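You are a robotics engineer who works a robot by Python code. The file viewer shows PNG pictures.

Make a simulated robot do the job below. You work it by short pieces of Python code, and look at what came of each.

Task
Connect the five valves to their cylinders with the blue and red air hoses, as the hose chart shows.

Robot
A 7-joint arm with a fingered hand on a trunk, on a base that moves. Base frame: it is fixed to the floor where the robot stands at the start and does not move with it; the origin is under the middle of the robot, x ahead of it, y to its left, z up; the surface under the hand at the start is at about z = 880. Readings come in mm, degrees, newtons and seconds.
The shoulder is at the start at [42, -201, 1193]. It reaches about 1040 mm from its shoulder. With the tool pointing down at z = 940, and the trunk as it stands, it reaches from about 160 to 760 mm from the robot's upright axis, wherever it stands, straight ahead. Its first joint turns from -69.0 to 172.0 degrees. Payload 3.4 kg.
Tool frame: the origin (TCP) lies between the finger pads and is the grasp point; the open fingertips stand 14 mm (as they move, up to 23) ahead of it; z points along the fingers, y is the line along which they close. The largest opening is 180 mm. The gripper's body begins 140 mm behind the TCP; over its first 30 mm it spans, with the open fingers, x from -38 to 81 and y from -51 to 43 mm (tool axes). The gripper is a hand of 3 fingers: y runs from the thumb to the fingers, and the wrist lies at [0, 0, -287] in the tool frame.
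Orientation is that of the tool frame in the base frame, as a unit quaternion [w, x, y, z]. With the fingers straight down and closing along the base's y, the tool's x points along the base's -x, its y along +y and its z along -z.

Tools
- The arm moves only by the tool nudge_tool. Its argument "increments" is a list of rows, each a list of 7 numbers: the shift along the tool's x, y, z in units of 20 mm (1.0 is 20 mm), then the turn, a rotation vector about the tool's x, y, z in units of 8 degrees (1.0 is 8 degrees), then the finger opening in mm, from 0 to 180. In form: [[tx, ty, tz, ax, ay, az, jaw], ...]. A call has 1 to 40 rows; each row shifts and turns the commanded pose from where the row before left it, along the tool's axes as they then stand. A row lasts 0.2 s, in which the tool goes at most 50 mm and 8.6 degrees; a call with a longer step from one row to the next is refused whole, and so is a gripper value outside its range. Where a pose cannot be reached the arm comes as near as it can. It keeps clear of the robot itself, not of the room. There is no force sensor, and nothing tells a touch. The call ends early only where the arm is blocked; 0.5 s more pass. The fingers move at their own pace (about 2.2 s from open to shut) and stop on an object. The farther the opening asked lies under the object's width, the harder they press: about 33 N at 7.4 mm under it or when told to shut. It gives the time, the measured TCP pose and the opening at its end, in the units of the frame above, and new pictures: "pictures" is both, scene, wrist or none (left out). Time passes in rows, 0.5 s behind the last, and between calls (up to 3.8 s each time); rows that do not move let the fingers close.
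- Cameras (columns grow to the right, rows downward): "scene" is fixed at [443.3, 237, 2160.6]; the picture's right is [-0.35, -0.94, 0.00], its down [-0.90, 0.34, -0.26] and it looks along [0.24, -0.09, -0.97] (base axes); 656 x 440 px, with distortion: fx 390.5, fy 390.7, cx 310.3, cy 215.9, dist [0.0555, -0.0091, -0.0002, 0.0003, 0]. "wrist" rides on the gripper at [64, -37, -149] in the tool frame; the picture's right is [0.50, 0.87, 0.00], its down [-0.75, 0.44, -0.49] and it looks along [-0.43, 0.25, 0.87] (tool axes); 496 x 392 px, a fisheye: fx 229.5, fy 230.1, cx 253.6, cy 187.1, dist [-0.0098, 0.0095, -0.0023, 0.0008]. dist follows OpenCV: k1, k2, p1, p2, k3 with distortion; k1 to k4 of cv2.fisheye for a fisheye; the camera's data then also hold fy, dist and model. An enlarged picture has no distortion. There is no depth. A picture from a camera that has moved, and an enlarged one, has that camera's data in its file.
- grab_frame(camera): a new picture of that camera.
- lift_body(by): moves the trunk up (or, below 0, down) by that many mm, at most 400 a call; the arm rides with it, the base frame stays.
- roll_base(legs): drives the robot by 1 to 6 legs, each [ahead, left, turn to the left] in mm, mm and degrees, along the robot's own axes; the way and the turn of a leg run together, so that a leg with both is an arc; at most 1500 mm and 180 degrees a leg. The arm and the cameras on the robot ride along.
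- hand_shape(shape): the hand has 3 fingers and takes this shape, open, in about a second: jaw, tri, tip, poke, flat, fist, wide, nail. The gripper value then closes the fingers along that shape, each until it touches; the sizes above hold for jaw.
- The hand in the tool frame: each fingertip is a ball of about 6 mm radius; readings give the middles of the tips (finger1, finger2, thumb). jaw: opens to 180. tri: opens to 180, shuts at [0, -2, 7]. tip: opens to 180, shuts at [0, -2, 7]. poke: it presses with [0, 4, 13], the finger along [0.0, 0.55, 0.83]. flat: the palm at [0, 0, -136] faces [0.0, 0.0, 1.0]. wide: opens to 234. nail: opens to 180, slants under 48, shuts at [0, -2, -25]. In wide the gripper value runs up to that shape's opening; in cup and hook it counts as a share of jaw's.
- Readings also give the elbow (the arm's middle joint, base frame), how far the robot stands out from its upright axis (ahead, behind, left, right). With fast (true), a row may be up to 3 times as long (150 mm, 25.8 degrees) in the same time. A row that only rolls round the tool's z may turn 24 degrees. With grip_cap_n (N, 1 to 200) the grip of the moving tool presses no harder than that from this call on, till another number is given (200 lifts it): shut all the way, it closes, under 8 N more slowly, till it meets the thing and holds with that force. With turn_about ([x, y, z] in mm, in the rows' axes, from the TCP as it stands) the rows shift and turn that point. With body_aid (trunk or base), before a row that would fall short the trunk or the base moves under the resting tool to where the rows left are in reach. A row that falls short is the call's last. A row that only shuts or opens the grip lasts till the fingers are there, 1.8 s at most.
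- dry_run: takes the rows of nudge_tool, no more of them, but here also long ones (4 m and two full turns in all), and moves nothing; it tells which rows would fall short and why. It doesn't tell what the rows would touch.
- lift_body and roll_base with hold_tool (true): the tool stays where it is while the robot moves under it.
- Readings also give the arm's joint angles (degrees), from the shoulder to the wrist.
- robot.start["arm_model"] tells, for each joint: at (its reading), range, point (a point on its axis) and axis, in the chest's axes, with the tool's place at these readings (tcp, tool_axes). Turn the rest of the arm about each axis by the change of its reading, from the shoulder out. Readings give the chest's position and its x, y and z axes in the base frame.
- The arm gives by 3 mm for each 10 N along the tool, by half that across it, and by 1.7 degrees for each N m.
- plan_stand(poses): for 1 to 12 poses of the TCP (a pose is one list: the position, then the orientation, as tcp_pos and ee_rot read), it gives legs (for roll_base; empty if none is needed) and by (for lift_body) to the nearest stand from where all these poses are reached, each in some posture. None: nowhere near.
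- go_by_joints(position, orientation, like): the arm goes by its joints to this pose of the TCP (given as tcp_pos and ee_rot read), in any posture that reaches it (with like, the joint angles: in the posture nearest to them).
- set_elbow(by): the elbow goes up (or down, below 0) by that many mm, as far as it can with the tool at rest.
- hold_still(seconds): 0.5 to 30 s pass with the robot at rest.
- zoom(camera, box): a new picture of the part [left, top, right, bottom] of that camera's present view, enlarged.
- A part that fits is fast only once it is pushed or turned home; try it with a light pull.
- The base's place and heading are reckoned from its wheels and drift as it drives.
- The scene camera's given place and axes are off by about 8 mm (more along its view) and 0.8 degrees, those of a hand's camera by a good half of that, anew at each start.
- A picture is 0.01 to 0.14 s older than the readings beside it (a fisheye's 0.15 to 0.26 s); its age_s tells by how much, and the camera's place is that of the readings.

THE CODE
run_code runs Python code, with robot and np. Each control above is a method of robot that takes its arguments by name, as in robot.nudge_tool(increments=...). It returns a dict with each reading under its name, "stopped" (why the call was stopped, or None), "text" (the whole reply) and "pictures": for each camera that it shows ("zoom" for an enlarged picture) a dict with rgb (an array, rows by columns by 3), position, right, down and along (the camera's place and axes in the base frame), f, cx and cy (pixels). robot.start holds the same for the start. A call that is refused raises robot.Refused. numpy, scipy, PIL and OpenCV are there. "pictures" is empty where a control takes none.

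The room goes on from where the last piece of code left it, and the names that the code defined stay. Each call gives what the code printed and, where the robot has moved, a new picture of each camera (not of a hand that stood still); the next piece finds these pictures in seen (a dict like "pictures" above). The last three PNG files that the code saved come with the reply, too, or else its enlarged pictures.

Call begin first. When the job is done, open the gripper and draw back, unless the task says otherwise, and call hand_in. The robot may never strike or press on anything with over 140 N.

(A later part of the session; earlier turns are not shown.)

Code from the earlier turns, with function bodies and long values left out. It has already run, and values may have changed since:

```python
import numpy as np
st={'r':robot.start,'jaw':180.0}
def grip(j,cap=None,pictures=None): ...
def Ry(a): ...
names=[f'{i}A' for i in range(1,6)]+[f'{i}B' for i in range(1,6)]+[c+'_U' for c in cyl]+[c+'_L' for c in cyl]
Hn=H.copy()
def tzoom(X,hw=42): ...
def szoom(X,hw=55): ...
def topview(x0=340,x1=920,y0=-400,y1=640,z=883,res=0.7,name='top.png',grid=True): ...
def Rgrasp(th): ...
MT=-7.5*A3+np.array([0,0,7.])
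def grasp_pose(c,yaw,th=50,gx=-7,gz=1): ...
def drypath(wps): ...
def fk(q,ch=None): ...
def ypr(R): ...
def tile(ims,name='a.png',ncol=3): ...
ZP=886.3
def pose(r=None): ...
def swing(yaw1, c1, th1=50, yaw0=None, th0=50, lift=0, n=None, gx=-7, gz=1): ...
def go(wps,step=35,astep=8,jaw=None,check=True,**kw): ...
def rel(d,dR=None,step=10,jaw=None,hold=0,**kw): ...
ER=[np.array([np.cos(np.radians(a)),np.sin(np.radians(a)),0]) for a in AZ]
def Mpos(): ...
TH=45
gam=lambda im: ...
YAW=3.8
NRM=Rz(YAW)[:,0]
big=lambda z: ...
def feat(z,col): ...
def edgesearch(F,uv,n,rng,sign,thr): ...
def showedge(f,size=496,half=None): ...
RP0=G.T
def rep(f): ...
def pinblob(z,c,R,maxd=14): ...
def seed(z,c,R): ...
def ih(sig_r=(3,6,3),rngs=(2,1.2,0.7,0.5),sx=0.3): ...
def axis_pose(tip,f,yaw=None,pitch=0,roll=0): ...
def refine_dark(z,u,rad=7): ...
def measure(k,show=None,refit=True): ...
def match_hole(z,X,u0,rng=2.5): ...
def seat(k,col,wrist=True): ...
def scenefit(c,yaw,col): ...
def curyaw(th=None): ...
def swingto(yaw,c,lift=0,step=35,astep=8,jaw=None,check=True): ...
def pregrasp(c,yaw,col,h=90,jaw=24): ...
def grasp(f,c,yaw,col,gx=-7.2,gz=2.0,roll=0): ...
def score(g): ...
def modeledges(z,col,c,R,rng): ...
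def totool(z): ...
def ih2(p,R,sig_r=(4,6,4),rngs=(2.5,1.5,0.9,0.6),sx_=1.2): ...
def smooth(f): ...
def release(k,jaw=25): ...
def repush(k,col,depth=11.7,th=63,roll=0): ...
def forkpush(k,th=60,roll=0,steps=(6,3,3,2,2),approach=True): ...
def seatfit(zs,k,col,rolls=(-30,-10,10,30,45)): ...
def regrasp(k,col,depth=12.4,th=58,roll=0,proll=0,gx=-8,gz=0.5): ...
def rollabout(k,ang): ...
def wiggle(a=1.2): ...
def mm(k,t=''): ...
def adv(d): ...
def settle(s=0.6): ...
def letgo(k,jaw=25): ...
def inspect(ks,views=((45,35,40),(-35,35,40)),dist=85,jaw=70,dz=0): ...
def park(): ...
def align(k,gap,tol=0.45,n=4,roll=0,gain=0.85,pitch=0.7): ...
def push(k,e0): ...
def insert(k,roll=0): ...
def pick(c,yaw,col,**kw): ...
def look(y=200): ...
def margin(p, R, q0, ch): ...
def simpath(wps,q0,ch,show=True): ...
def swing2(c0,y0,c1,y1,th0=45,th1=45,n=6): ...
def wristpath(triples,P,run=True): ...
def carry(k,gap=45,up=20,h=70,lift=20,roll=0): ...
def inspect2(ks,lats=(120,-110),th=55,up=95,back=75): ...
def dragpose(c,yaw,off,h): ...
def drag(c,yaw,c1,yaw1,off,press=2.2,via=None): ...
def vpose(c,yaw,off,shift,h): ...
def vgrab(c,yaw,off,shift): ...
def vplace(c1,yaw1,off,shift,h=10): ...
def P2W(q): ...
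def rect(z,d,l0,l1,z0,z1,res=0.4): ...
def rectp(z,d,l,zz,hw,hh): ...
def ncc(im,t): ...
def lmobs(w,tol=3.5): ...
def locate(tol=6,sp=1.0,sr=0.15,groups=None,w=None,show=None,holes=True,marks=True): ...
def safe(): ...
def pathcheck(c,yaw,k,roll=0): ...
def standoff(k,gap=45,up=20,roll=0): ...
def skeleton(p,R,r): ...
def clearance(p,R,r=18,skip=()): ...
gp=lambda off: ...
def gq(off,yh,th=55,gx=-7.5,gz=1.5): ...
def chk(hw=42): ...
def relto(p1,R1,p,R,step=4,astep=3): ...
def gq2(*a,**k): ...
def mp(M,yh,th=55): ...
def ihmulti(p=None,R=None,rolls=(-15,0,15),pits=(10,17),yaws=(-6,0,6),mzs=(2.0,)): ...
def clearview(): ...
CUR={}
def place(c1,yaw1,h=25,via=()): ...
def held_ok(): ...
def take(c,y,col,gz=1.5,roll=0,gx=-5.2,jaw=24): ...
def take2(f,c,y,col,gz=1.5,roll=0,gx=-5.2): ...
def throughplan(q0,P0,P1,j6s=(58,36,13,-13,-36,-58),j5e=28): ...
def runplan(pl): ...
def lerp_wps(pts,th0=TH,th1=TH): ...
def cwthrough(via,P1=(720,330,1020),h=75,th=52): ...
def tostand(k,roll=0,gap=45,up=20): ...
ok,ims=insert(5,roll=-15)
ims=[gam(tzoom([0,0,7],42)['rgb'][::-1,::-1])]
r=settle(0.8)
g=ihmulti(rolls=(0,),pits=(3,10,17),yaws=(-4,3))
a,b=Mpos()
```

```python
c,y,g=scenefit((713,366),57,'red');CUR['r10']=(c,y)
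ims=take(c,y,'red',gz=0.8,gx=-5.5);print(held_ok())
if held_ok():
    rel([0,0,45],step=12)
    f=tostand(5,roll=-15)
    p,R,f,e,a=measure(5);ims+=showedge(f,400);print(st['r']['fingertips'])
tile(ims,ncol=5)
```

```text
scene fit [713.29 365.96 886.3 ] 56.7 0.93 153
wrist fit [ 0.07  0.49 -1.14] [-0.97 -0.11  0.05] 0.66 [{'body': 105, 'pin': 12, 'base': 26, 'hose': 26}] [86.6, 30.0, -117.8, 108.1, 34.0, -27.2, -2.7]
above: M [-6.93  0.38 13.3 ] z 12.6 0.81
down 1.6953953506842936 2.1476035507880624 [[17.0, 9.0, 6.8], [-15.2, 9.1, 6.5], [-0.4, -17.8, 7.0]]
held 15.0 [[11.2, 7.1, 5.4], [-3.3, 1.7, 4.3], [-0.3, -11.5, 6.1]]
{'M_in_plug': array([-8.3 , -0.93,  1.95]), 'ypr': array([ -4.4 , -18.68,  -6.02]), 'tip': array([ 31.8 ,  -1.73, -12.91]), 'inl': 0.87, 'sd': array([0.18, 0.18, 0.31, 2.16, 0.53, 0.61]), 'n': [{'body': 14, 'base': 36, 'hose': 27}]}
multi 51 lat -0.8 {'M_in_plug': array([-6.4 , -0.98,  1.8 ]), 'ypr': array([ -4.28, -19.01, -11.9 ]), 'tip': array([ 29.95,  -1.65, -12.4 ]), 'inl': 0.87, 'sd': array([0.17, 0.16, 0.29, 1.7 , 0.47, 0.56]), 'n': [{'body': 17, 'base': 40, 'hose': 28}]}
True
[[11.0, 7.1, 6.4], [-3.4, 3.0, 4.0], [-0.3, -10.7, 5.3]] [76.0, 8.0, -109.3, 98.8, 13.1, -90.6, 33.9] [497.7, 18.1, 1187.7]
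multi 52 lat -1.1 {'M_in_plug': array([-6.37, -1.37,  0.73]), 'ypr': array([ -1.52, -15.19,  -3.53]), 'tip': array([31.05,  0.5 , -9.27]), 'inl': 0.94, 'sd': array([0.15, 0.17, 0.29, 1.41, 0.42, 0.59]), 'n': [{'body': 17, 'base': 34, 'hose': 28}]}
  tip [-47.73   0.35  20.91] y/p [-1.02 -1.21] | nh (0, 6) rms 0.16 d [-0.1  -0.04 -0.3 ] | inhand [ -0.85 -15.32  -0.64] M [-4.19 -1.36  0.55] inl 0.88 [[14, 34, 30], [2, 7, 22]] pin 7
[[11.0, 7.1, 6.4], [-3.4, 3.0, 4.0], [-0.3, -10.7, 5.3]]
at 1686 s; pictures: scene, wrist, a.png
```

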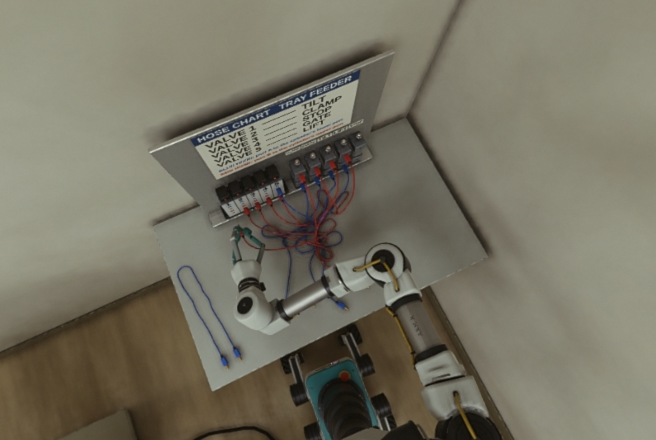

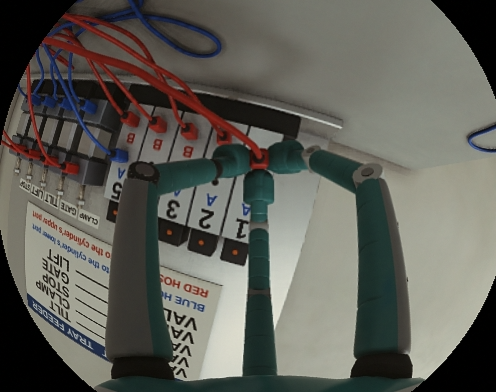

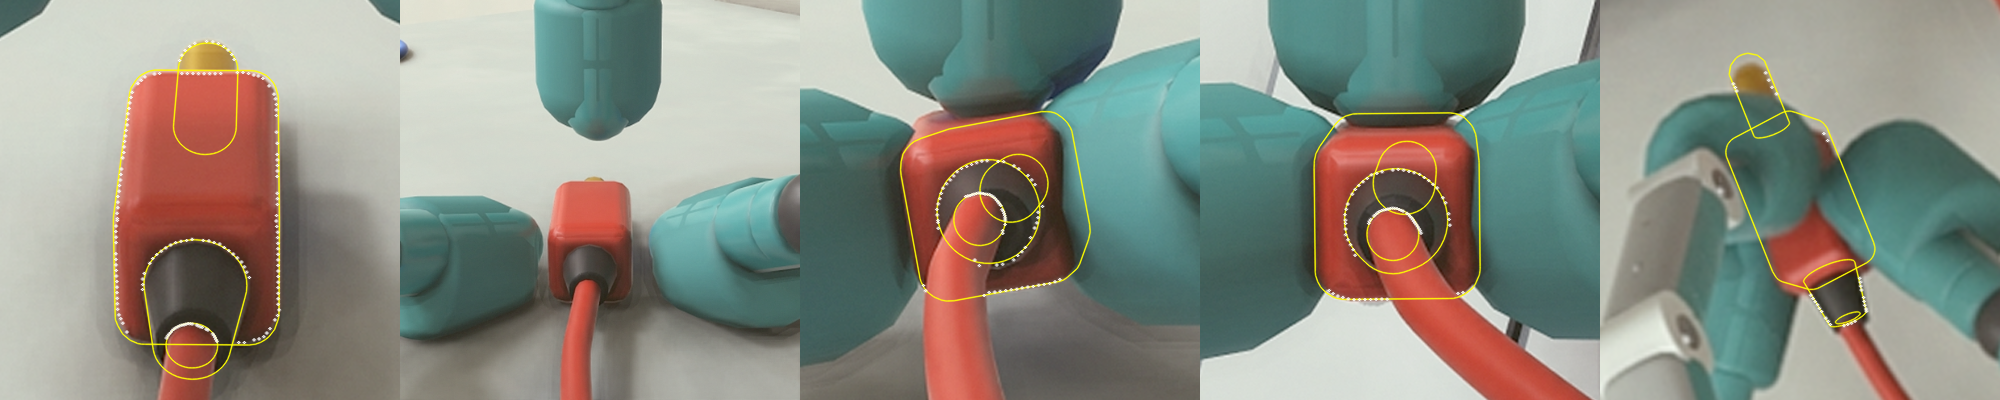

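```python
ok,ims=insert(5,roll=-15);print(ok);tile(ims,ncol=4)
```

```text
tip [-48.81   0.75  20.69] y/p [-0.46 -1.72] | nh (0, 6) rms 0.15 d [-0.09 -0.04 -0.3 ] | inhand [ -0.16 -15.67   3.5 ] M [-3.13 -1.42  0.61] inl 0.88 [[16, 40, 30], [13, 12, 19]] pin 12
  tip [-11.08   0.57  -2.35] y/p [ 0.08 -0.38] | nh (2, 6) rms 0.30 d [ 0.2  -0.71 -0.03] | inhand [ -0.05 -16.7    5.29] M [-3.96 -1.37  0.9 ] inl 0.86 [[18, 40, 28], [12, 9, 23]] pin 9
  tip [-12.72   0.     0.7 ] y/p [-0.46  0.63] | nh (2, 5) rms 0.21 d [ 0.81  0.26 -0.27] | inhand [ -0.85 -15.8    4.9 ] M [-4.03 -1.31  0.78] inl 0.87 [[11, 34, 28], [10, 10, 26]] pin 10
aligned [-12.72  -0.15   0.82] [-0.52 -0.31]
  tip [-12.74  -0.01   0.59] y/p [-0.48  0.51] | nh (2, 5) rms 0.20 d [ 0.77  0.26 -0.26] | inhand [ -0.85 -15.92   5.79] M [-4.05 -1.31  0.84] inl 0.89 [[13, 37, 28], [14, 11, 22]] pin 11
  tip [-2.54 -0.93 -0.79] y/p [-0.68  0.46] | nh (2, 5) rms 0.39 d [ 0.56 -0.57 -0.43] | inhand [ -1.05 -16.26   6.74] M [-4.02 -1.19  0.91] inl 0.87 [[11, 38, 27], [11, 8, 25]] pin 8
  tip [-3.15 -0.21 -1.18] y/p [-0.68  0.09] | nh (2, 6) rms 0.38 d [ 0.14 -0.01 -0.45] | inhand [ -0.94 -16.63   7.59] M [-3.79 -1.22  0.86] inl 0.88 [[13, 39, 27], [10, 6, 26]] pin 6
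  tip [-2.73  0.58 -0.5 ] y/p [-0.06 -0.04] | nh (2, 6) rms 0.36 d [-0.2   0.49 -0.31] | inhand [ -0.26 -16.55   6.69] M [-3.83 -1.31  0.92] inl 0.90 [[14, 39, 31], [10, 8, 22]] pin 8
aligned [-2.73  0.49 -0.15] [-0.04 -0.68]
  tip [ 4.39 -0.35 -0.61] y/p [-0.97 -1.59] | nh (3, 6) rms 0.46 d [ 1.17 -0.07 -0.09] | inhand [ -0.77 -18.34   5.22] M [-3.11 -1.18  1.31] inl 0.89 [[16, 42, 32], [12, 2, 23]] pin 2
    entered cmd 6.5 M [-24.68  -0.79   1.69]
   rear offset [0.21 0.78]
  tip [11.2   0.21  1.13] y/p [-0.59 -0.02] | nh (3, 5) rms 0.28 d [-1.04  1.35 -0.04] | inhand [ -0.87 -16.57   1.84] M [-2.15 -0.53  1.45] inl 0.86 [[13, 38, 29], [8, 3, 22]] pin 3
    pushed cmd 19.0 M [-16.94   0.32   2.67]
  tip [12.62 -0.23 -0.83] y/p [-1.37 -2.74] | nh (3, 5) rms 0.30 d [ 0.47 -0.43 -0.35] | inhand [ -0.86 -19.53   2.28] M [-1.84 -0.56  1.88] inl 0.93 [[11, 43, 26], [9, 2, 19]] pin 2
    wiggled cmd 19.0 M [-15.09   0.3    2.46]
  tip [14.16 -1.25 -1.11] y/p [-2.45 -2.6 ] | nh (3, 5) rms 0.23 d [0.64 0.58 0.15] | inhand [ -2.03 -19.74   3.26] M [-2.03 -0.06  2.12] inl 0.86 [[12, 45, 26], [6, 4, 19]] pin 4
    wiggled cmd 20.8 M [-13.71   0.31   2.25]
  tip [14.45 -1.2  -0.28] y/p [-2.07 -0.82] | nh (3, 5) rms 0.40 d [0.65 0.47 0.01] | inhand [ -2.19 -17.9    3.16] M [-1.73  0.12  2.03] inl 0.83 [[14, 39, 26], [4, 1, 21]] pin 1
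    wiggled cmd 22.6 M [-13.21   0.33   2.07]
  tip [14.11 -0.95 -1.14] y/p [-1.64 -1.45] | nh (3, 5) rms 0.34 d [ 0.39 -0.58 -0.87] | inhand [ -1.5  -18.65   4.35] M [-2.71 -0.44  1.75] inl 0.91 [[12, 42, 31], [8, 2, 23]] pin 2
    pulled cmd 13.8 M [-14.54  -0.23   1.38]
True
at 1721 s; pictures: scene, wrist, a.png
```

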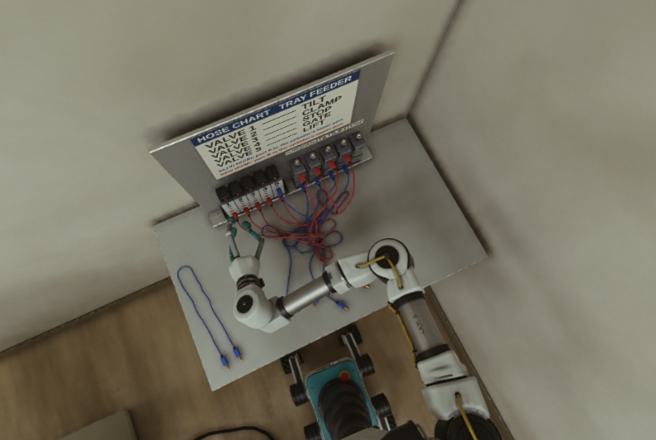

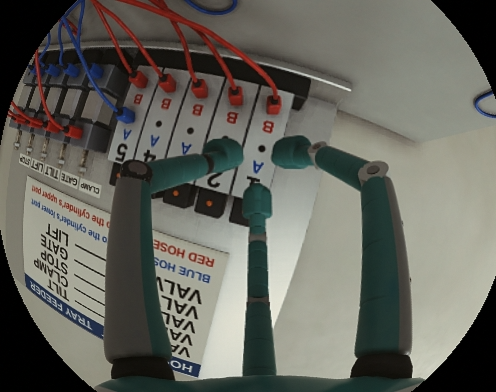

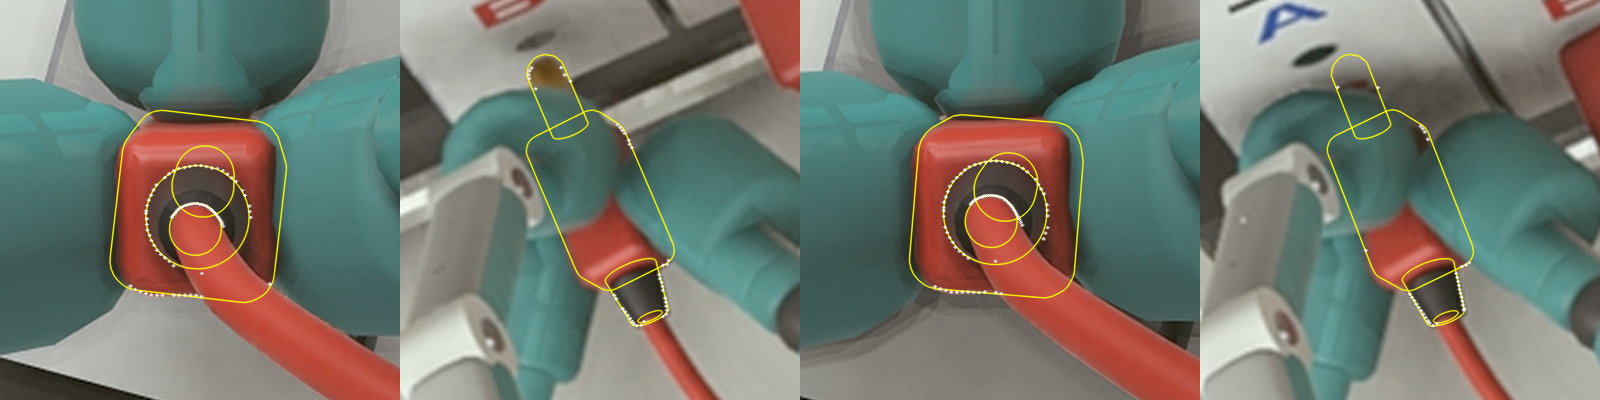

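```python
fs=inspect2([5,6,7],lats=(130,-130),up=85);ims=sum([showedge(f,300) for f in fs],[])
fs=inspect2([10,11],lats=(130,-130),up=50);ims+=sum([showedge(f,300) for f in fs],[])
fs=inspect2([12,13],lats=(130,-90),up=50);ims+=sum([showedge(f,300) for f in fs],[])
tile(ims,ncol=6)
```

```text
view 130 (4, 0) [-0.05  0.83  0.  ] [77.8, 1.8, -98.9, 96.8, 20.6, -88.4, 37.9]
view -130 (5, 26) [-0.56  0.41 -0.25] [78.0, 39.8, -98.9, 121.1, 16.2, -76.5, 31.7]
1B tip [13.3   0.03 -0.39] centre [-12.7    0.06  -0.24] [ -0.06  -0.33 -23.1 ] 0.91 156 [[-0.0, 0.0, -0.0], [0.0, -0.0, 0.0]]
2B tip [13.63  0.22 -0.38] centre [-12.37   0.16  -0.14] [  0.13  -0.53 -23.31] 0.91 154 [[-0.0, 0.0, -0.0], [0.0, -0.0, 0.0]]
3B tip [13.74 -0.43 -0.06] centre [-12.26  -0.13   0.01] [-0.67 -0.15 14.85] 0.94 142 [[-0.0, 0.0, -0.0], [0.0, -0.0, 0.0]]
view 130 (4, 13) [-0.05 -0.13  0.08] [81.8, 35.1, -96.6, 121.2, 21.8, -81.2, 31.1]
view -130 (4, 9) [-0.16 -0.5  -0.24] [81.2, 68.9, -94.9, 122.7, 25.9, -53.3, 14.5]
CLAMP_U tip [12.94  0.19 -0.27] centre [-13.05   0.39  -0.33] [-0.42  0.13 -4.38] 0.93 152 [[0.0, 0.0, 0.1], [-0.0, -0.1, -0.1]]
GATE_U tip [13.18 -0.78 -0.16] centre [-12.81  -0.06  -0.23] [-1.59  0.15  2.4 ] 0.89 129 [[-0.0, 0.0, -0.0], [0.0, -0.0, 0.0]]
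view 130 (6, 16) [ 0.14 -0.06 -0.8 ] [82.1, 50.3, -96.8, 124.7, 21.9, -70.7, 25.9]
view -90 (2, 6) [-0.76 -0.57 -0.55] [80.7, 74.3, -93.8, 118.4, 30.7, -44.8, 7.0]
TILT_U tip [13.67  0.33 -0.33] centre [-12.33   0.24  -0.04] [ 0.2  -0.65 -7.76] 0.89 128 [[0.0, 0.1, 0.0], [-0.0, -0.1, -0.0]]
LIFT_U tip [13.38 -0.19 -0.24] centre [-12.62  -0.27  -0.21] [ 0.18 -0.08  0.88] 0.92 155 [[-0.0, 0.1, -0.0], [0.0, -0.1, 0.0]]
at 1740 s; pictures: scene, wrist, a.png
```

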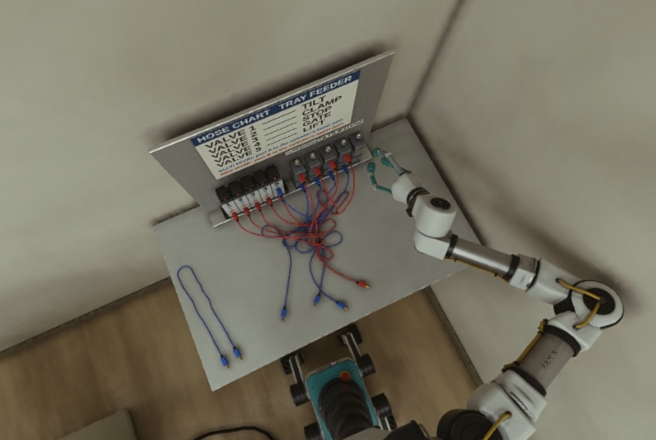

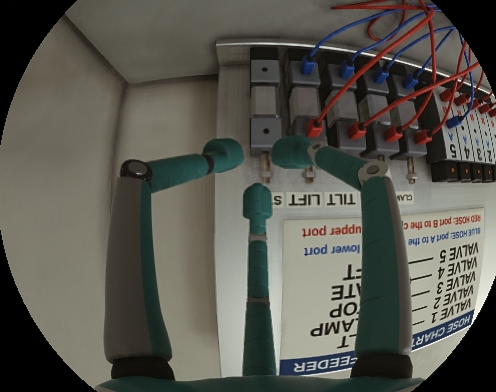

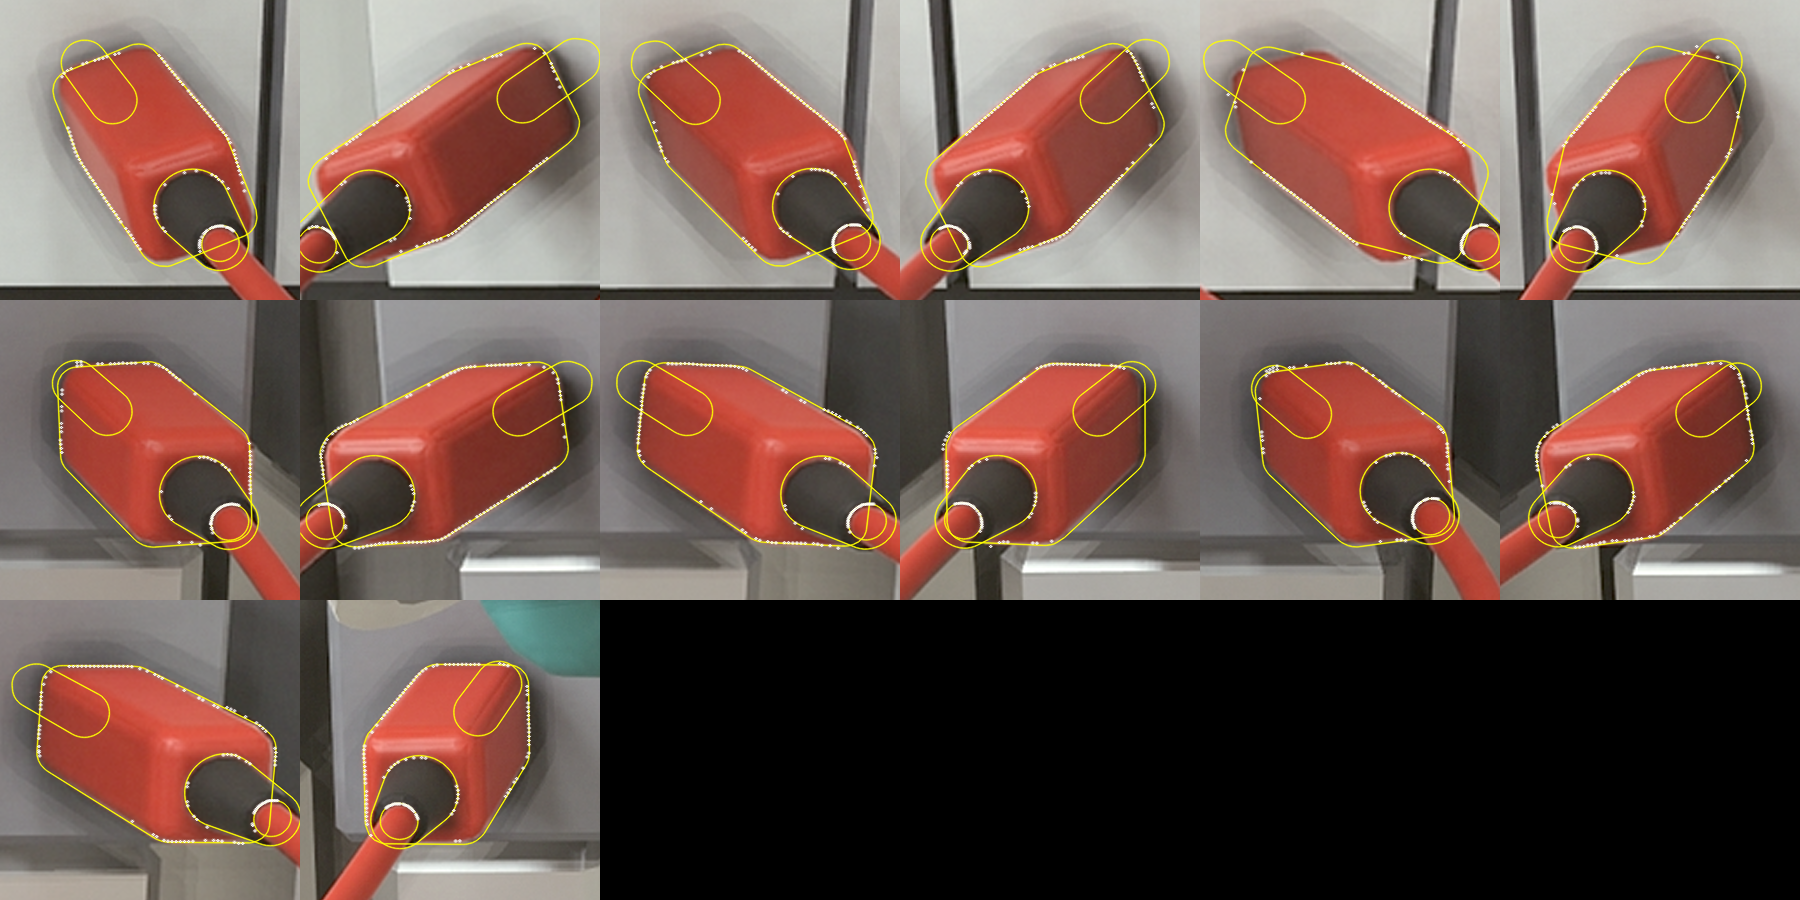

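```python
topview(400,900,-120,580,res=0.6)
for n_,c_,y_ in (('r6',(497,48),-134),('b5',(503,313),-208),('b7',(505,200),-226),('b9',(460,134),-143),('b1',(436,531),-167),('b2',(444,488),-167)):
    c,y,g=scenefit(c_,y_,'red' if n_[0]=='r' else 'blue');CUR[n_]=(c,y)
def toflip():
    safe();go(swing(20,[730,330,1060],th1=48,th0=TH,yaw0=st['yaw']),step=30);r=settle(0.5);p0,R0=pose()
    pl=throughplan(r['joint angles'],p0+R0@MT,[615,250,1050],j6s=(-50,-28,-10,13,36,58,76),j5e=-32);runplan(pl)
    st['yaw']=ypr(pose()[1]@Rgrasp(45).T)[0]-360;print(st['yaw'])
toflip()
```

```text
scene fit [496.57  48.05 886.3 ] -134.0 0.95 157
scene fit [502.55 314.48 886.3 ] -208.0 0.97 168
scene fit [504.85 200.08 886.3 ] -225.5 0.99 154
scene fit [459.87 135.5  886.3 ] -142.5 0.98 151
scene fit [435.03 531.16 886.3 ] -167.0 0.8 163
scene fit [443.99 488.02 886.3 ] -166.9 0.85 158
[  83.   41. -101.  127.   24.  -50.   11.] M [ 708.  318. 1059.] ypr [40. 10. -0.] elbow [ 438. -189. 1248.] wrist [ 527.  165. 1234.]
[  81.   50. -105.  125.   14.  -28.    7.] M [ 692.  306. 1058.] ypr [52. 18. -0.] elbow [ 398. -233. 1241.] wrist [ 534.  103. 1199.]
[  80.   55. -107.  121.    5.  -10.    9.] M [ 676.  295. 1057.] ypr [61. 23. -0.] elbow [ 373. -255. 1238.] wrist [ 545.   59. 1174.]
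[  80.   56. -107.  111.   -4.   13.   13.] M [ 660.  283. 1055.] ypr [73. 26. -0.] elbow [ 365. -261. 1238.] wrist [ 580.   18. 1156.]
[  81.   54. -106.   99.  -13.   36.   18.] M [ 644.  271. 1054.] ypr [88. 25. -0.] elbow [ 380. -249. 1239.] wrist [ 632.   -3. 1159.]
[  82.   47. -103.   86.  -23.   58.   22.] M [ 629.  260. 1052.] ypr [103.  20.  -0.] elbow [ 413. -219. 1243.] wrist [ 690.    3. 1182.]
[ 84.  40. -99.  75. -32.  76.  21.] M [ 614.  249. 1051.] ypr [119.  13.  -0.] elbow [ 445. -179. 1249.] wrist [ 732.   35. 1214.]
  -> [81.2, 41.0, -98.2, 126.9, 25.1, -51.7, 8.7] [-15.9, 9.2, 7.0]
  -> [80.1, 49.7, -102.5, 125.9, 16.7, -29.8, 4.6] [-15.9, 9.2, 7.0]
  -> [78.8, 54.4, -105.5, 121.8, 7.4, -11.9, 6.1] [-15.9, 9.2, 7.0]
  -> [78.7, 56.1, -106.4, 111.6, -6.0, 12.3, 14.3] [-15.9, 9.2, 7.0]
  -> [80.1, 53.4, -104.9, 99.5, -14.3, 35.6, 19.1] [-15.9, 9.2, 7.0]
  -> [80.4, 47.1, -100.3, 86.1, -24.7, 57.7, 23.4] [-15.9, 9.2, 7.0]
  -> [84.0, 39.8, -99.6, 75.8, -32.0, 75.2, 21.5] [-15.9, 9.2, 7.0]
-241.34408454395816
at 1756 s; pictures: scene, wrist, top.png
```

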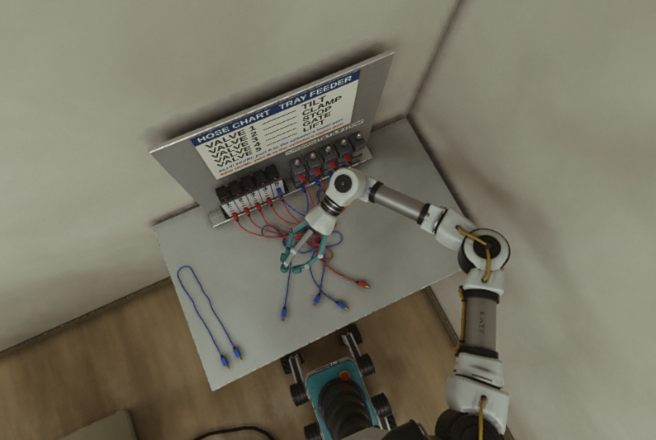

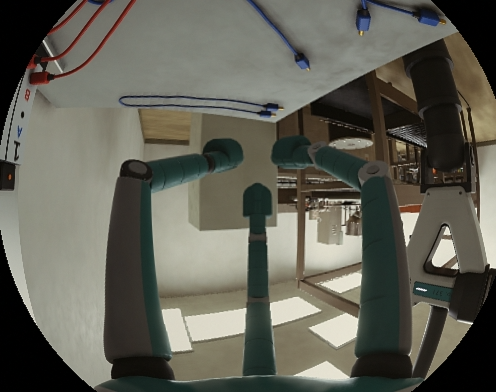

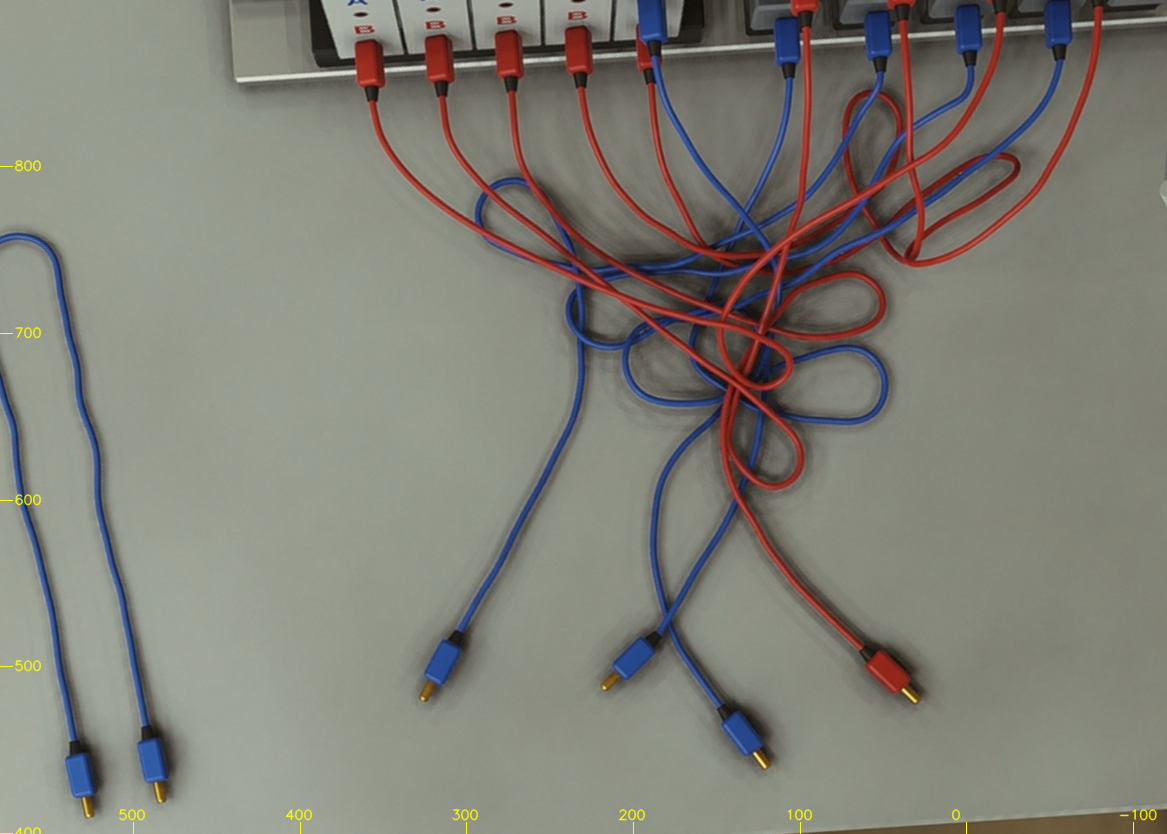

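```python
c,y=CUR['b5'];print(pathcheck(c,y,3,roll=-15))
go(swing(y,c+[0,0,110],th1=TH,th0=58,yaw0=st['yaw']),step=25,astep=6);st['yaw']=y
ims=take(c,y,'blue',gz=0.8,gx=-5.7);print(held_ok())
if held_ok():
    f=carry(3,roll=-15,h=80,lift=20)
    p,R,f,e,a=measure(3);ims+=showedge(f,400);print(st['r']['fingertips'])
tile(ims,ncol=5)
```

```text
every row is in reach
wrist fit [ 3.79  0.93 -0.62] [-0.61  0.38 -0.02] 0.82 [{'body': 113, 'pin': 12, 'base': 23, 'hose': 29}] [81.0, 21.3, -105.9, 72.8, -48.4, 80.9, 9.5]
above: M [-7.43  0.64 12.62] z 12.0 0.81
down 1.7709181291227196 1.1460480176721148 [[16.9, 9.9, 6.9], [-15.9, 9.2, 7.0], [0.4, -17.2, 6.6]]
held 15.2 [[11.4, 6.0, 5.7], [-3.2, 1.0, 4.1], [0.3, -11.0, 5.7]]
{'M_in_plug': array([-8.03, -1.31,  1.82]), 'ypr': array([ -0.09, -15.6 ,   0.35]), 'tip': array([ 32.29,   1.27, -10.9 ]), 'inl': 0.9, 'sd': array([0.18, 0.2 , 0.32, 1.59, 0.51, 0.64]), 'n': [{'body': 13, 'base': 18, 'hose': 31}]}
multi 38 lat -0.8 {'M_in_plug': array([-6.17, -1.14,  1.47]), 'ypr': array([ -0.68, -15.22,  -0.16]), 'tip': array([30.67,  0.77, -9.87]), 'inl': 0.89, 'sd': array([0.19, 0.2 , 0.29, 1.86, 0.5 , 0.65]), 'n': [{'body': 13, 'base': 21, 'hose': 32}]}
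True
[[9.7, 6.4, 5.6], [-3.9, 1.8, 3.5], [0.6, -9.2, 5.4]] [117.1, 4.6, -133.3, 103.2, -135.7, 66.3, -131.3] [482.8, 34.7, 1449.2]
multi 54 lat -1.4 {'M_in_plug': array([-6.2 , -1.78,  0.92]), 'ypr': array([ -2.28, -14.11,  -1.52]), 'tip': array([31.04,  0.52, -8.79]), 'inl': 0.93, 'sd': array([0.15, 0.16, 0.28, 1.33, 0.41, 0.54]), 'n': [{'body': 17, 'base': 34, 'hose': 32}]}
  tip [-48.87   0.16  21.46] y/p [-2.45 -0.48] | nh (0, 14) rms 0.16 d [-0.37  0.81  0.51] | inhand [ -2.33 -13.94  -2.31] M [-3.99 -1.63  0.52] inl 0.92 [[16, 35, 32], [3, 15, 25]] pin 15
[[9.7, 6.4, 5.6], [-3.9, 1.8, 3.5], [0.6, -9.2, 5.4]]
at 1785 s; pictures: scene, wrist, a.png
```

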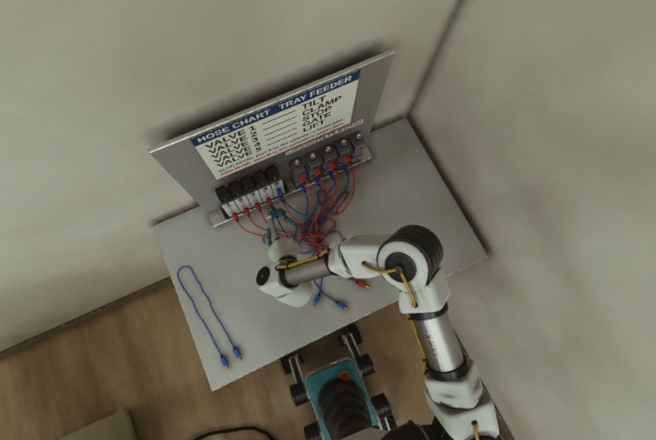

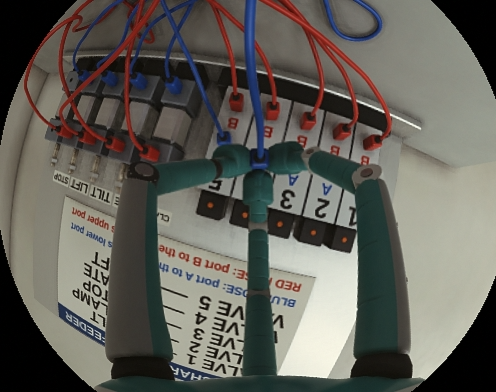

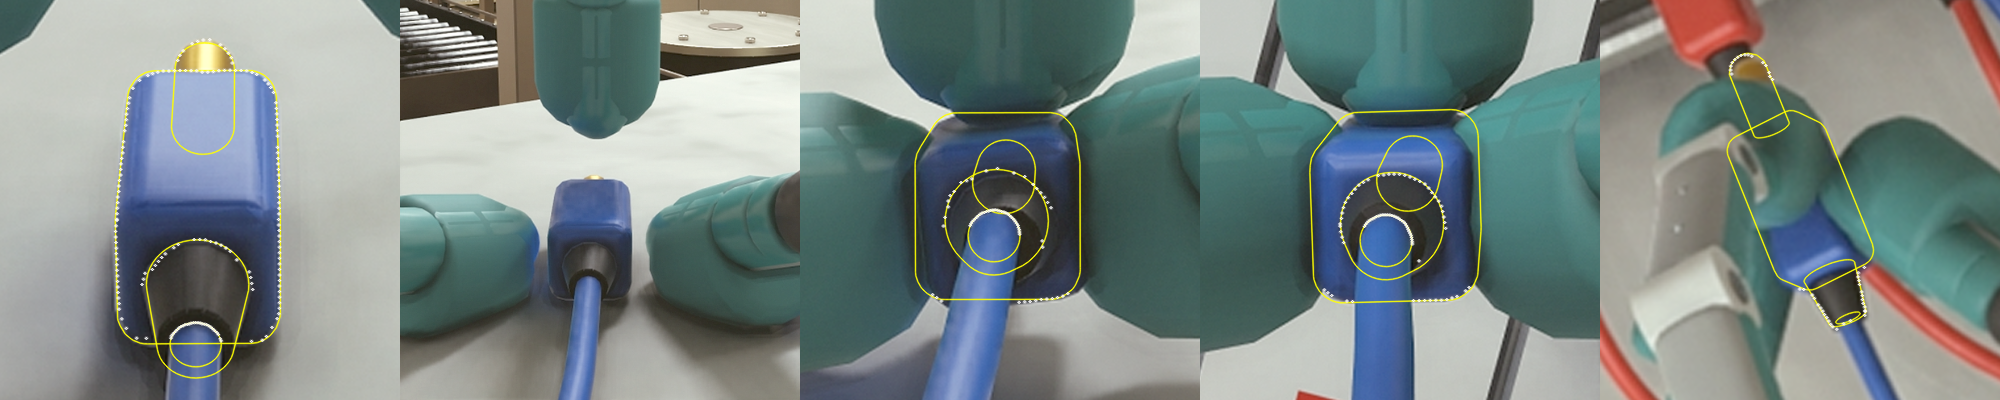

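```python
ok,ims=insert(3,roll=-15);print(ok);tile(ims,ncol=4)
```

```text
tip [-48.96   0.24  21.48] y/p [-2.36 -0.46] | nh (0, 14) rms 0.16 d [-0.37  0.81  0.51] | inhand [ -2.24 -13.91  -2.17] M [-3.9  -1.66  0.5 ] inl 0.91 [[13, 34, 32], [2, 14, 24]] pin 14
  tip [-13.29  -0.32  -0.78] y/p [-0.61  0.05] | nh (2, 13) rms 0.20 d [ 0.1  -0.85 -1.36] | inhand [ -2.54 -14.23  -2.43] M [-3.85 -1.38  0.65] inl 0.88 [[15, 35, 30], [7, 5, 23]] pin 5
  tip [-11.81   0.1   -0.33] y/p [-0.71  0.54] | nh (2, 12) rms 0.22 d [ 0.03 -1.41 -0.4 ] | inhand [ -2.71 -13.76  -2.17] M [-3.75 -1.43  0.47] inl 0.90 [[19, 31, 31], [6, 2, 24]] pin 2
aligned [-11.81  -0.03  -0.17] [-0.76 -0.36]
  tip [-11.86   0.08  -0.37] y/p [-0.74  0.49] | nh (2, 12) rms 0.22 d [ 0.03 -1.42 -0.4 ] | inhand [ -2.72 -13.82  -2.19] M [-3.7  -1.43  0.47] inl 0.92 [[17, 35, 30], [5, 2, 21]] pin 2
  tip [-3.32  0.35 -0.97] y/p [-0.59  0.34] | nh (1, 12) rms 0.17 d [-0.29  0.31 -0.42] | inhand [ -3.26 -14.79  -2.99] M [-3.56 -1.48  0.5 ] inl 0.84 [[16, 36, 30], [8, 4, 23]] pin 4
aligned [-3.33  0.37 -0.22] [-0.41  0.28]
  tip [ 5.04 -0.56 -0.03] y/p [-0.75  0.72] | nh (1, 12) rms 0.13 d [ 1.03 -0.53 -0.23] | inhand [ -3.55 -14.49  -1.29] M [-3.62 -1.44  0.98] inl 0.92 [[14, 35, 32], [1, 1, 21]] pin 1
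    entered cmd 6.5 M [-24.6   -1.3    0.92]
   rear offset [-0.16 -0.22]
  tip [11.19  0.33 -0.52] y/p [-0.16 -0.72] | nh (1, 10) rms 0.19 d [-0.07  0.24  0.15] | inhand [ -2.52 -15.58  -1.83] M [-2.75 -1.16  1.28] inl 0.91 [[14, 32, 27], [6, 19]] pin 0
    pushed cmd 19.0 M [-17.55  -0.34   1.4 ]
  tip [14.2   0.17 -0.07] y/p [-0.17  0.16] | nh (1, 10) rms 0.20 d [ 0.66  0.43 -0.07] | inhand [ -2.78 -14.81  -0.73] M [-3.21 -1.17  1.09] inl 0.92 [[14, 33, 32], [2, 2, 20]] pin 2
    wiggled cmd 19.0 M [-15.01  -0.59   1.21]
  tip [14.93  0.13 -0.29] y/p [-0.01 -0.28] | nh (1, 10) rms 0.17 d [ 0.63  0.22 -0.56] | inhand [ -2.62 -15.12  -0.34] M [-2.83 -1.1   1.33] inl 0.90 [[14, 34, 31], [2, 2, 20]] pin 2
    wiggled cmd 20.8 M [-13.89  -0.59   1.42]
  tip [14.63  0.02 -1.1 ] y/p [-0.14 -1.3 ] | nh (1, 10) rms 0.19 d [-0.37 -0.   -0.59] | inhand [ -2.42 -16.4   -2.39] M [-3.69 -1.39  1.15] inl 0.92 [[12, 36, 31], [3, 20]] pin 3
    pulled cmd 12.7 M [-15.02  -0.89   1.07]
True
at 1813 s; pictures: scene, wrist, a.png
```

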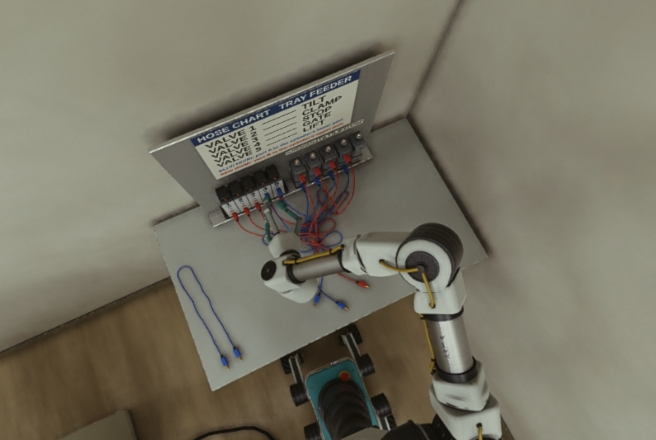

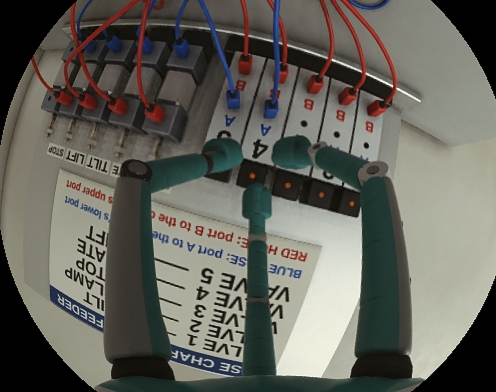

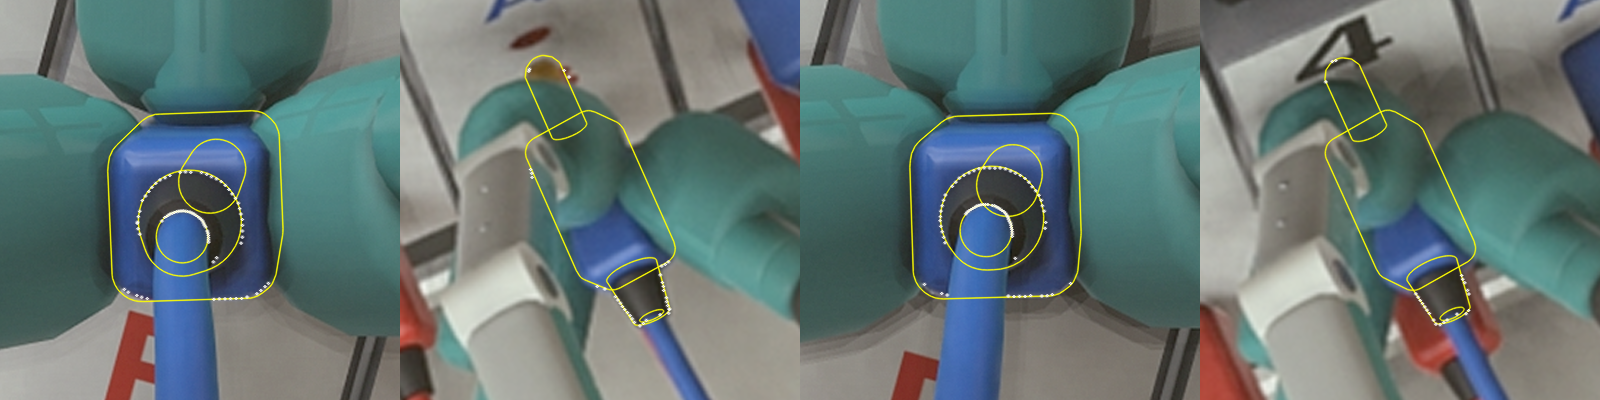

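```python
safe();r=settle(0.5)
cp=np.array(r['chest position']);cR=np.array(r['chest axes']).T;print(cp,cR.round(2))
qf=np.array([81,21,-106,73,-48,81,9.5])
for dz in (0,-100,-160):
    ch=(cp+[0,0,dz],cR)
    for n_ in ('b2','b1'):
        c,y=CUR[n_]
        w,e,q=simpath([grasp_pose([520,380,ZP+90],-200,TH),grasp_pose(c+[0,0,60],y,TH),grasp_pose(c,y,TH)],qf,ch,show=False);print(dz,n_,round(w),round(e,1),q.round(0))
def portpose(k,pit,roll=0,d=13): return axis_pose(Hn[k]+d*NRM,dict(c=MT-RP0@Ry(pit)@np.array([-5,-0.7,2]),R=RP0@Ry(pit)),roll=roll)
qL=np.array([118.3,60.3,-129.4,110.4,-144.3,38.9,-160.1])
for dz in (0,-100):
    ch=(cp+[0,0,dz],cR)
    for k in (19,14):
        for pit in (10,19):
            w,e,q=simpath([portpose(k,pit,d=-45),portpose(k,pit)],qL,ch,show=False);print('flipped',dz,names[k],pit,round(w),round(e,1),q.round(0))
            w,e,q=simpath([portpose(k,pit,d=-45),portpose(k,pit)],np.array([85.6,64.8,-120.5,111.9,-4.2,-41.4,43.1]),ch,show=False);print('   normal',round(w),round(e,1),q.round(0),fk(q,ch)[2][3].round(0))
```

```text
[ 112.2  239.6 1293.3] [[ 1.   -0.01  0.02]
 [ 0.01  1.   -0.  ]
 [-0.02  0.    1.  ]]
0 b2 0 13.7 [ 72. -23. -98.  27. -69. 107. -19.]
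0 b1 0 34.0 [ 72. -23. -98.  32. -67. 101. -14.]
-100 b2 0 4.3 [  82.  -23. -101.   32.  -56.  111.  -14.]
-100 b1 0 25.9 [  83.  -23. -101.   36.  -55.  105.  -10.]
-160 b2 0 1.7 [  89.  -23. -103.   34.  -49.  114.  -12.]
-160 b1 0 23.8 [  89.  -23. -102.   37.  -47.  107.   -8.]
flipped 0 STOP_L 10 11 0.0 [ 105.   53. -131.   89. -148.   23. -157.]
   normal 36 0.0 [  76.   62. -106.   97.   11.  -31.   27.] [ 331. -283. 1231.]
flipped 0 STOP_L 19 0 0.0 [  73.   63.  -89.   93. -162.   29. -167.]
   normal 32 0.0 [  73.   63. -108.   93.  -18.  -29.   52.] [ 324. -286. 1220.]
flipped 0 STOP_U 10 4 0.0 [ 121.   51. -143.   91. -132.   21. -166.]
   normal 29 0.0 [  85.   65. -105.  105.   26.  -37.   14.] [ 320. -295. 1265.]
flipped 0 STOP_U 19 7 0.0 [ 105.   62. -120.   98. -155.   29. -160.]
   normal 31 0.0 [  81.   67. -107.  103.   -0.  -32.   35.] [ 309. -300. 1253.]
flipped -100 STOP_L 10 2 0.0 [ 124.   51. -145.   91. -128.   21. -168.]
   normal 28 0.0 [  86.   66. -104.  106.   28.  -39.   12.] [ 319. -296. 1169.]
flipped -100 STOP_L 19 9 0.0 [ 110.   61. -125.   98. -153.   29. -158.]
   normal 23 0.0 [  87.   67. -113.  104.    2.  -32.   36.] [ 309. -301. 1169.]
flipped -100 STOP_U 10 0 14.3 [ 134.   51. -147.   94. -121.   25. -172.]
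   normal 24 0.0 [ 100.   66. -108.  109.   42.  -43.    5.] [ 315. -298. 1213.]
flipped -100 STOP_U 19 5 0.0 [ 130.   57. -140.   99. -138.   26. -164.]
   normal 4 0.0 [ 102.   68. -118.  110.   18.  -35.   24.] [ 300. -306. 1211.]
at 1815 s; pictures: scene, wrist
```

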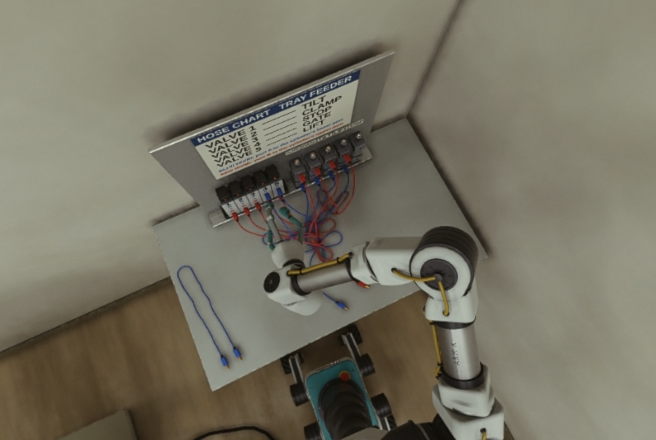

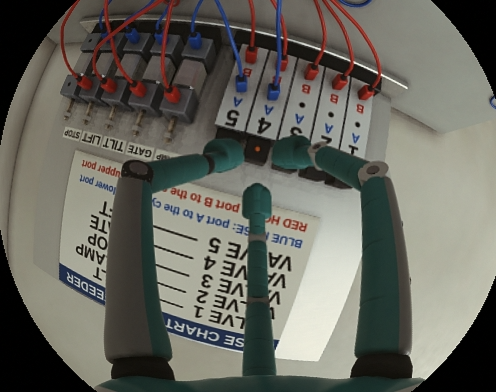

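```python
print(ER)
qc=np.array(st['r']['joint angles'])
for n_,off in (('b2',90),('b2',-90),('b1',90),('b1',-90)):
    c,y=CUR[n_]
    wps=swing(y+off,c+[0,0,100],th1=0,th0=TH,yaw0=st['yaw'])+[vpose(c,y,off,7,0)]
    w,e,q=simpath(wps,qc,None,show=False);print(n_,off,round(w),round(e,1),q.round(0),drypath(wps)[:80])
for c_,y_ in (((490,350),-150),((490,370),-165),((480,410),-160),((500,400),-180)):
    w,e,q=simpath([grasp_pose([520,330,ZP+90],-200,TH),grasp_pose(np.r_[c_,ZP+90],y_,TH),grasp_pose(np.r_[c_,ZP],y_,TH)],qf,None,show=False);print(c_,y_,round(w),round(e,1),q.round(0))
```

```text
[array([0.87, 0.5 , 0.  ]), array([-0.87,  0.5 ,  0.  ]), array([ 0., -1.,  0.])]
b2 90 13 0.0 [  76.  -10.  -92.   83. -105.   89.  -70.] every row is in reach
b2 -90 10 0.0 [  91.  -11. -107.   84.  -88.   73.  112.] every row is in reach
b1 90 7 0.0 [  71.  -16.  -88.   76. -110.   93.  -72.] every row is in reach
b1 -90 6 0.0 [  78.  -15.  -94.   77. -102.   87.  110.] every row is in reach
(490, 350) -150 6 0.0 [  84.  -17. -127.   37.  -50.  107.  -41.]
(490, 370) -165 10 0.0 [  83.  -13. -125.   38.  -44.  103.  -30.]
(480, 410) -160 1 0.0 [  78.  -22. -122.   24.  -50.  109.  -34.]
(500, 400) -180 13 0.0 [  80.  -10. -119.   38.  -42.   98.  -18.]
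at 1815 s; pictures: scene, wrist
```

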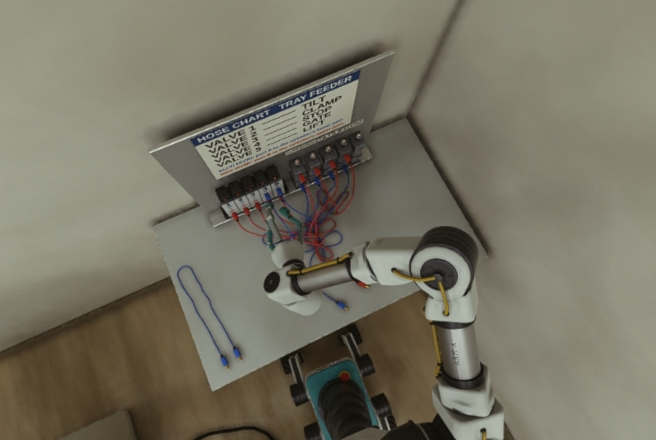

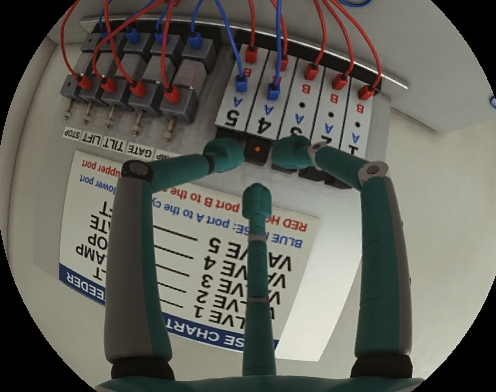

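```python
c,y=CUR['b2'];st['th']=TH
go([grasp_pose([700,330,1090],YAW,45)],step=25);st['yaw']=YAW
ims=vgrab(c,y,90,7);tile(ims+[szoom(c)['rgb']])
```

```text
[101.8, -14.4, -112.8, 83.8, -75.7, 66.3, -69.8] [489.4, 169.1, 1350.7]
down [-0.08 -0.23  0.69] [[19.0, 11.7, 7.1], [-18.9, 10.5, 6.7], [-0.5, -22.4, 6.9]]
16.2 [[6.5, 0.9, 3.6], [-13.4, 7.3, 7.3], [0.2, -7.9, 4.6]]
15.5 [[4.6, 3.4, 5.4], [-14.3, 6.5, 7.2], [-0.7, -5.7, 3.7]]
at 1834 s; pictures: scene, wrist, a.png
```

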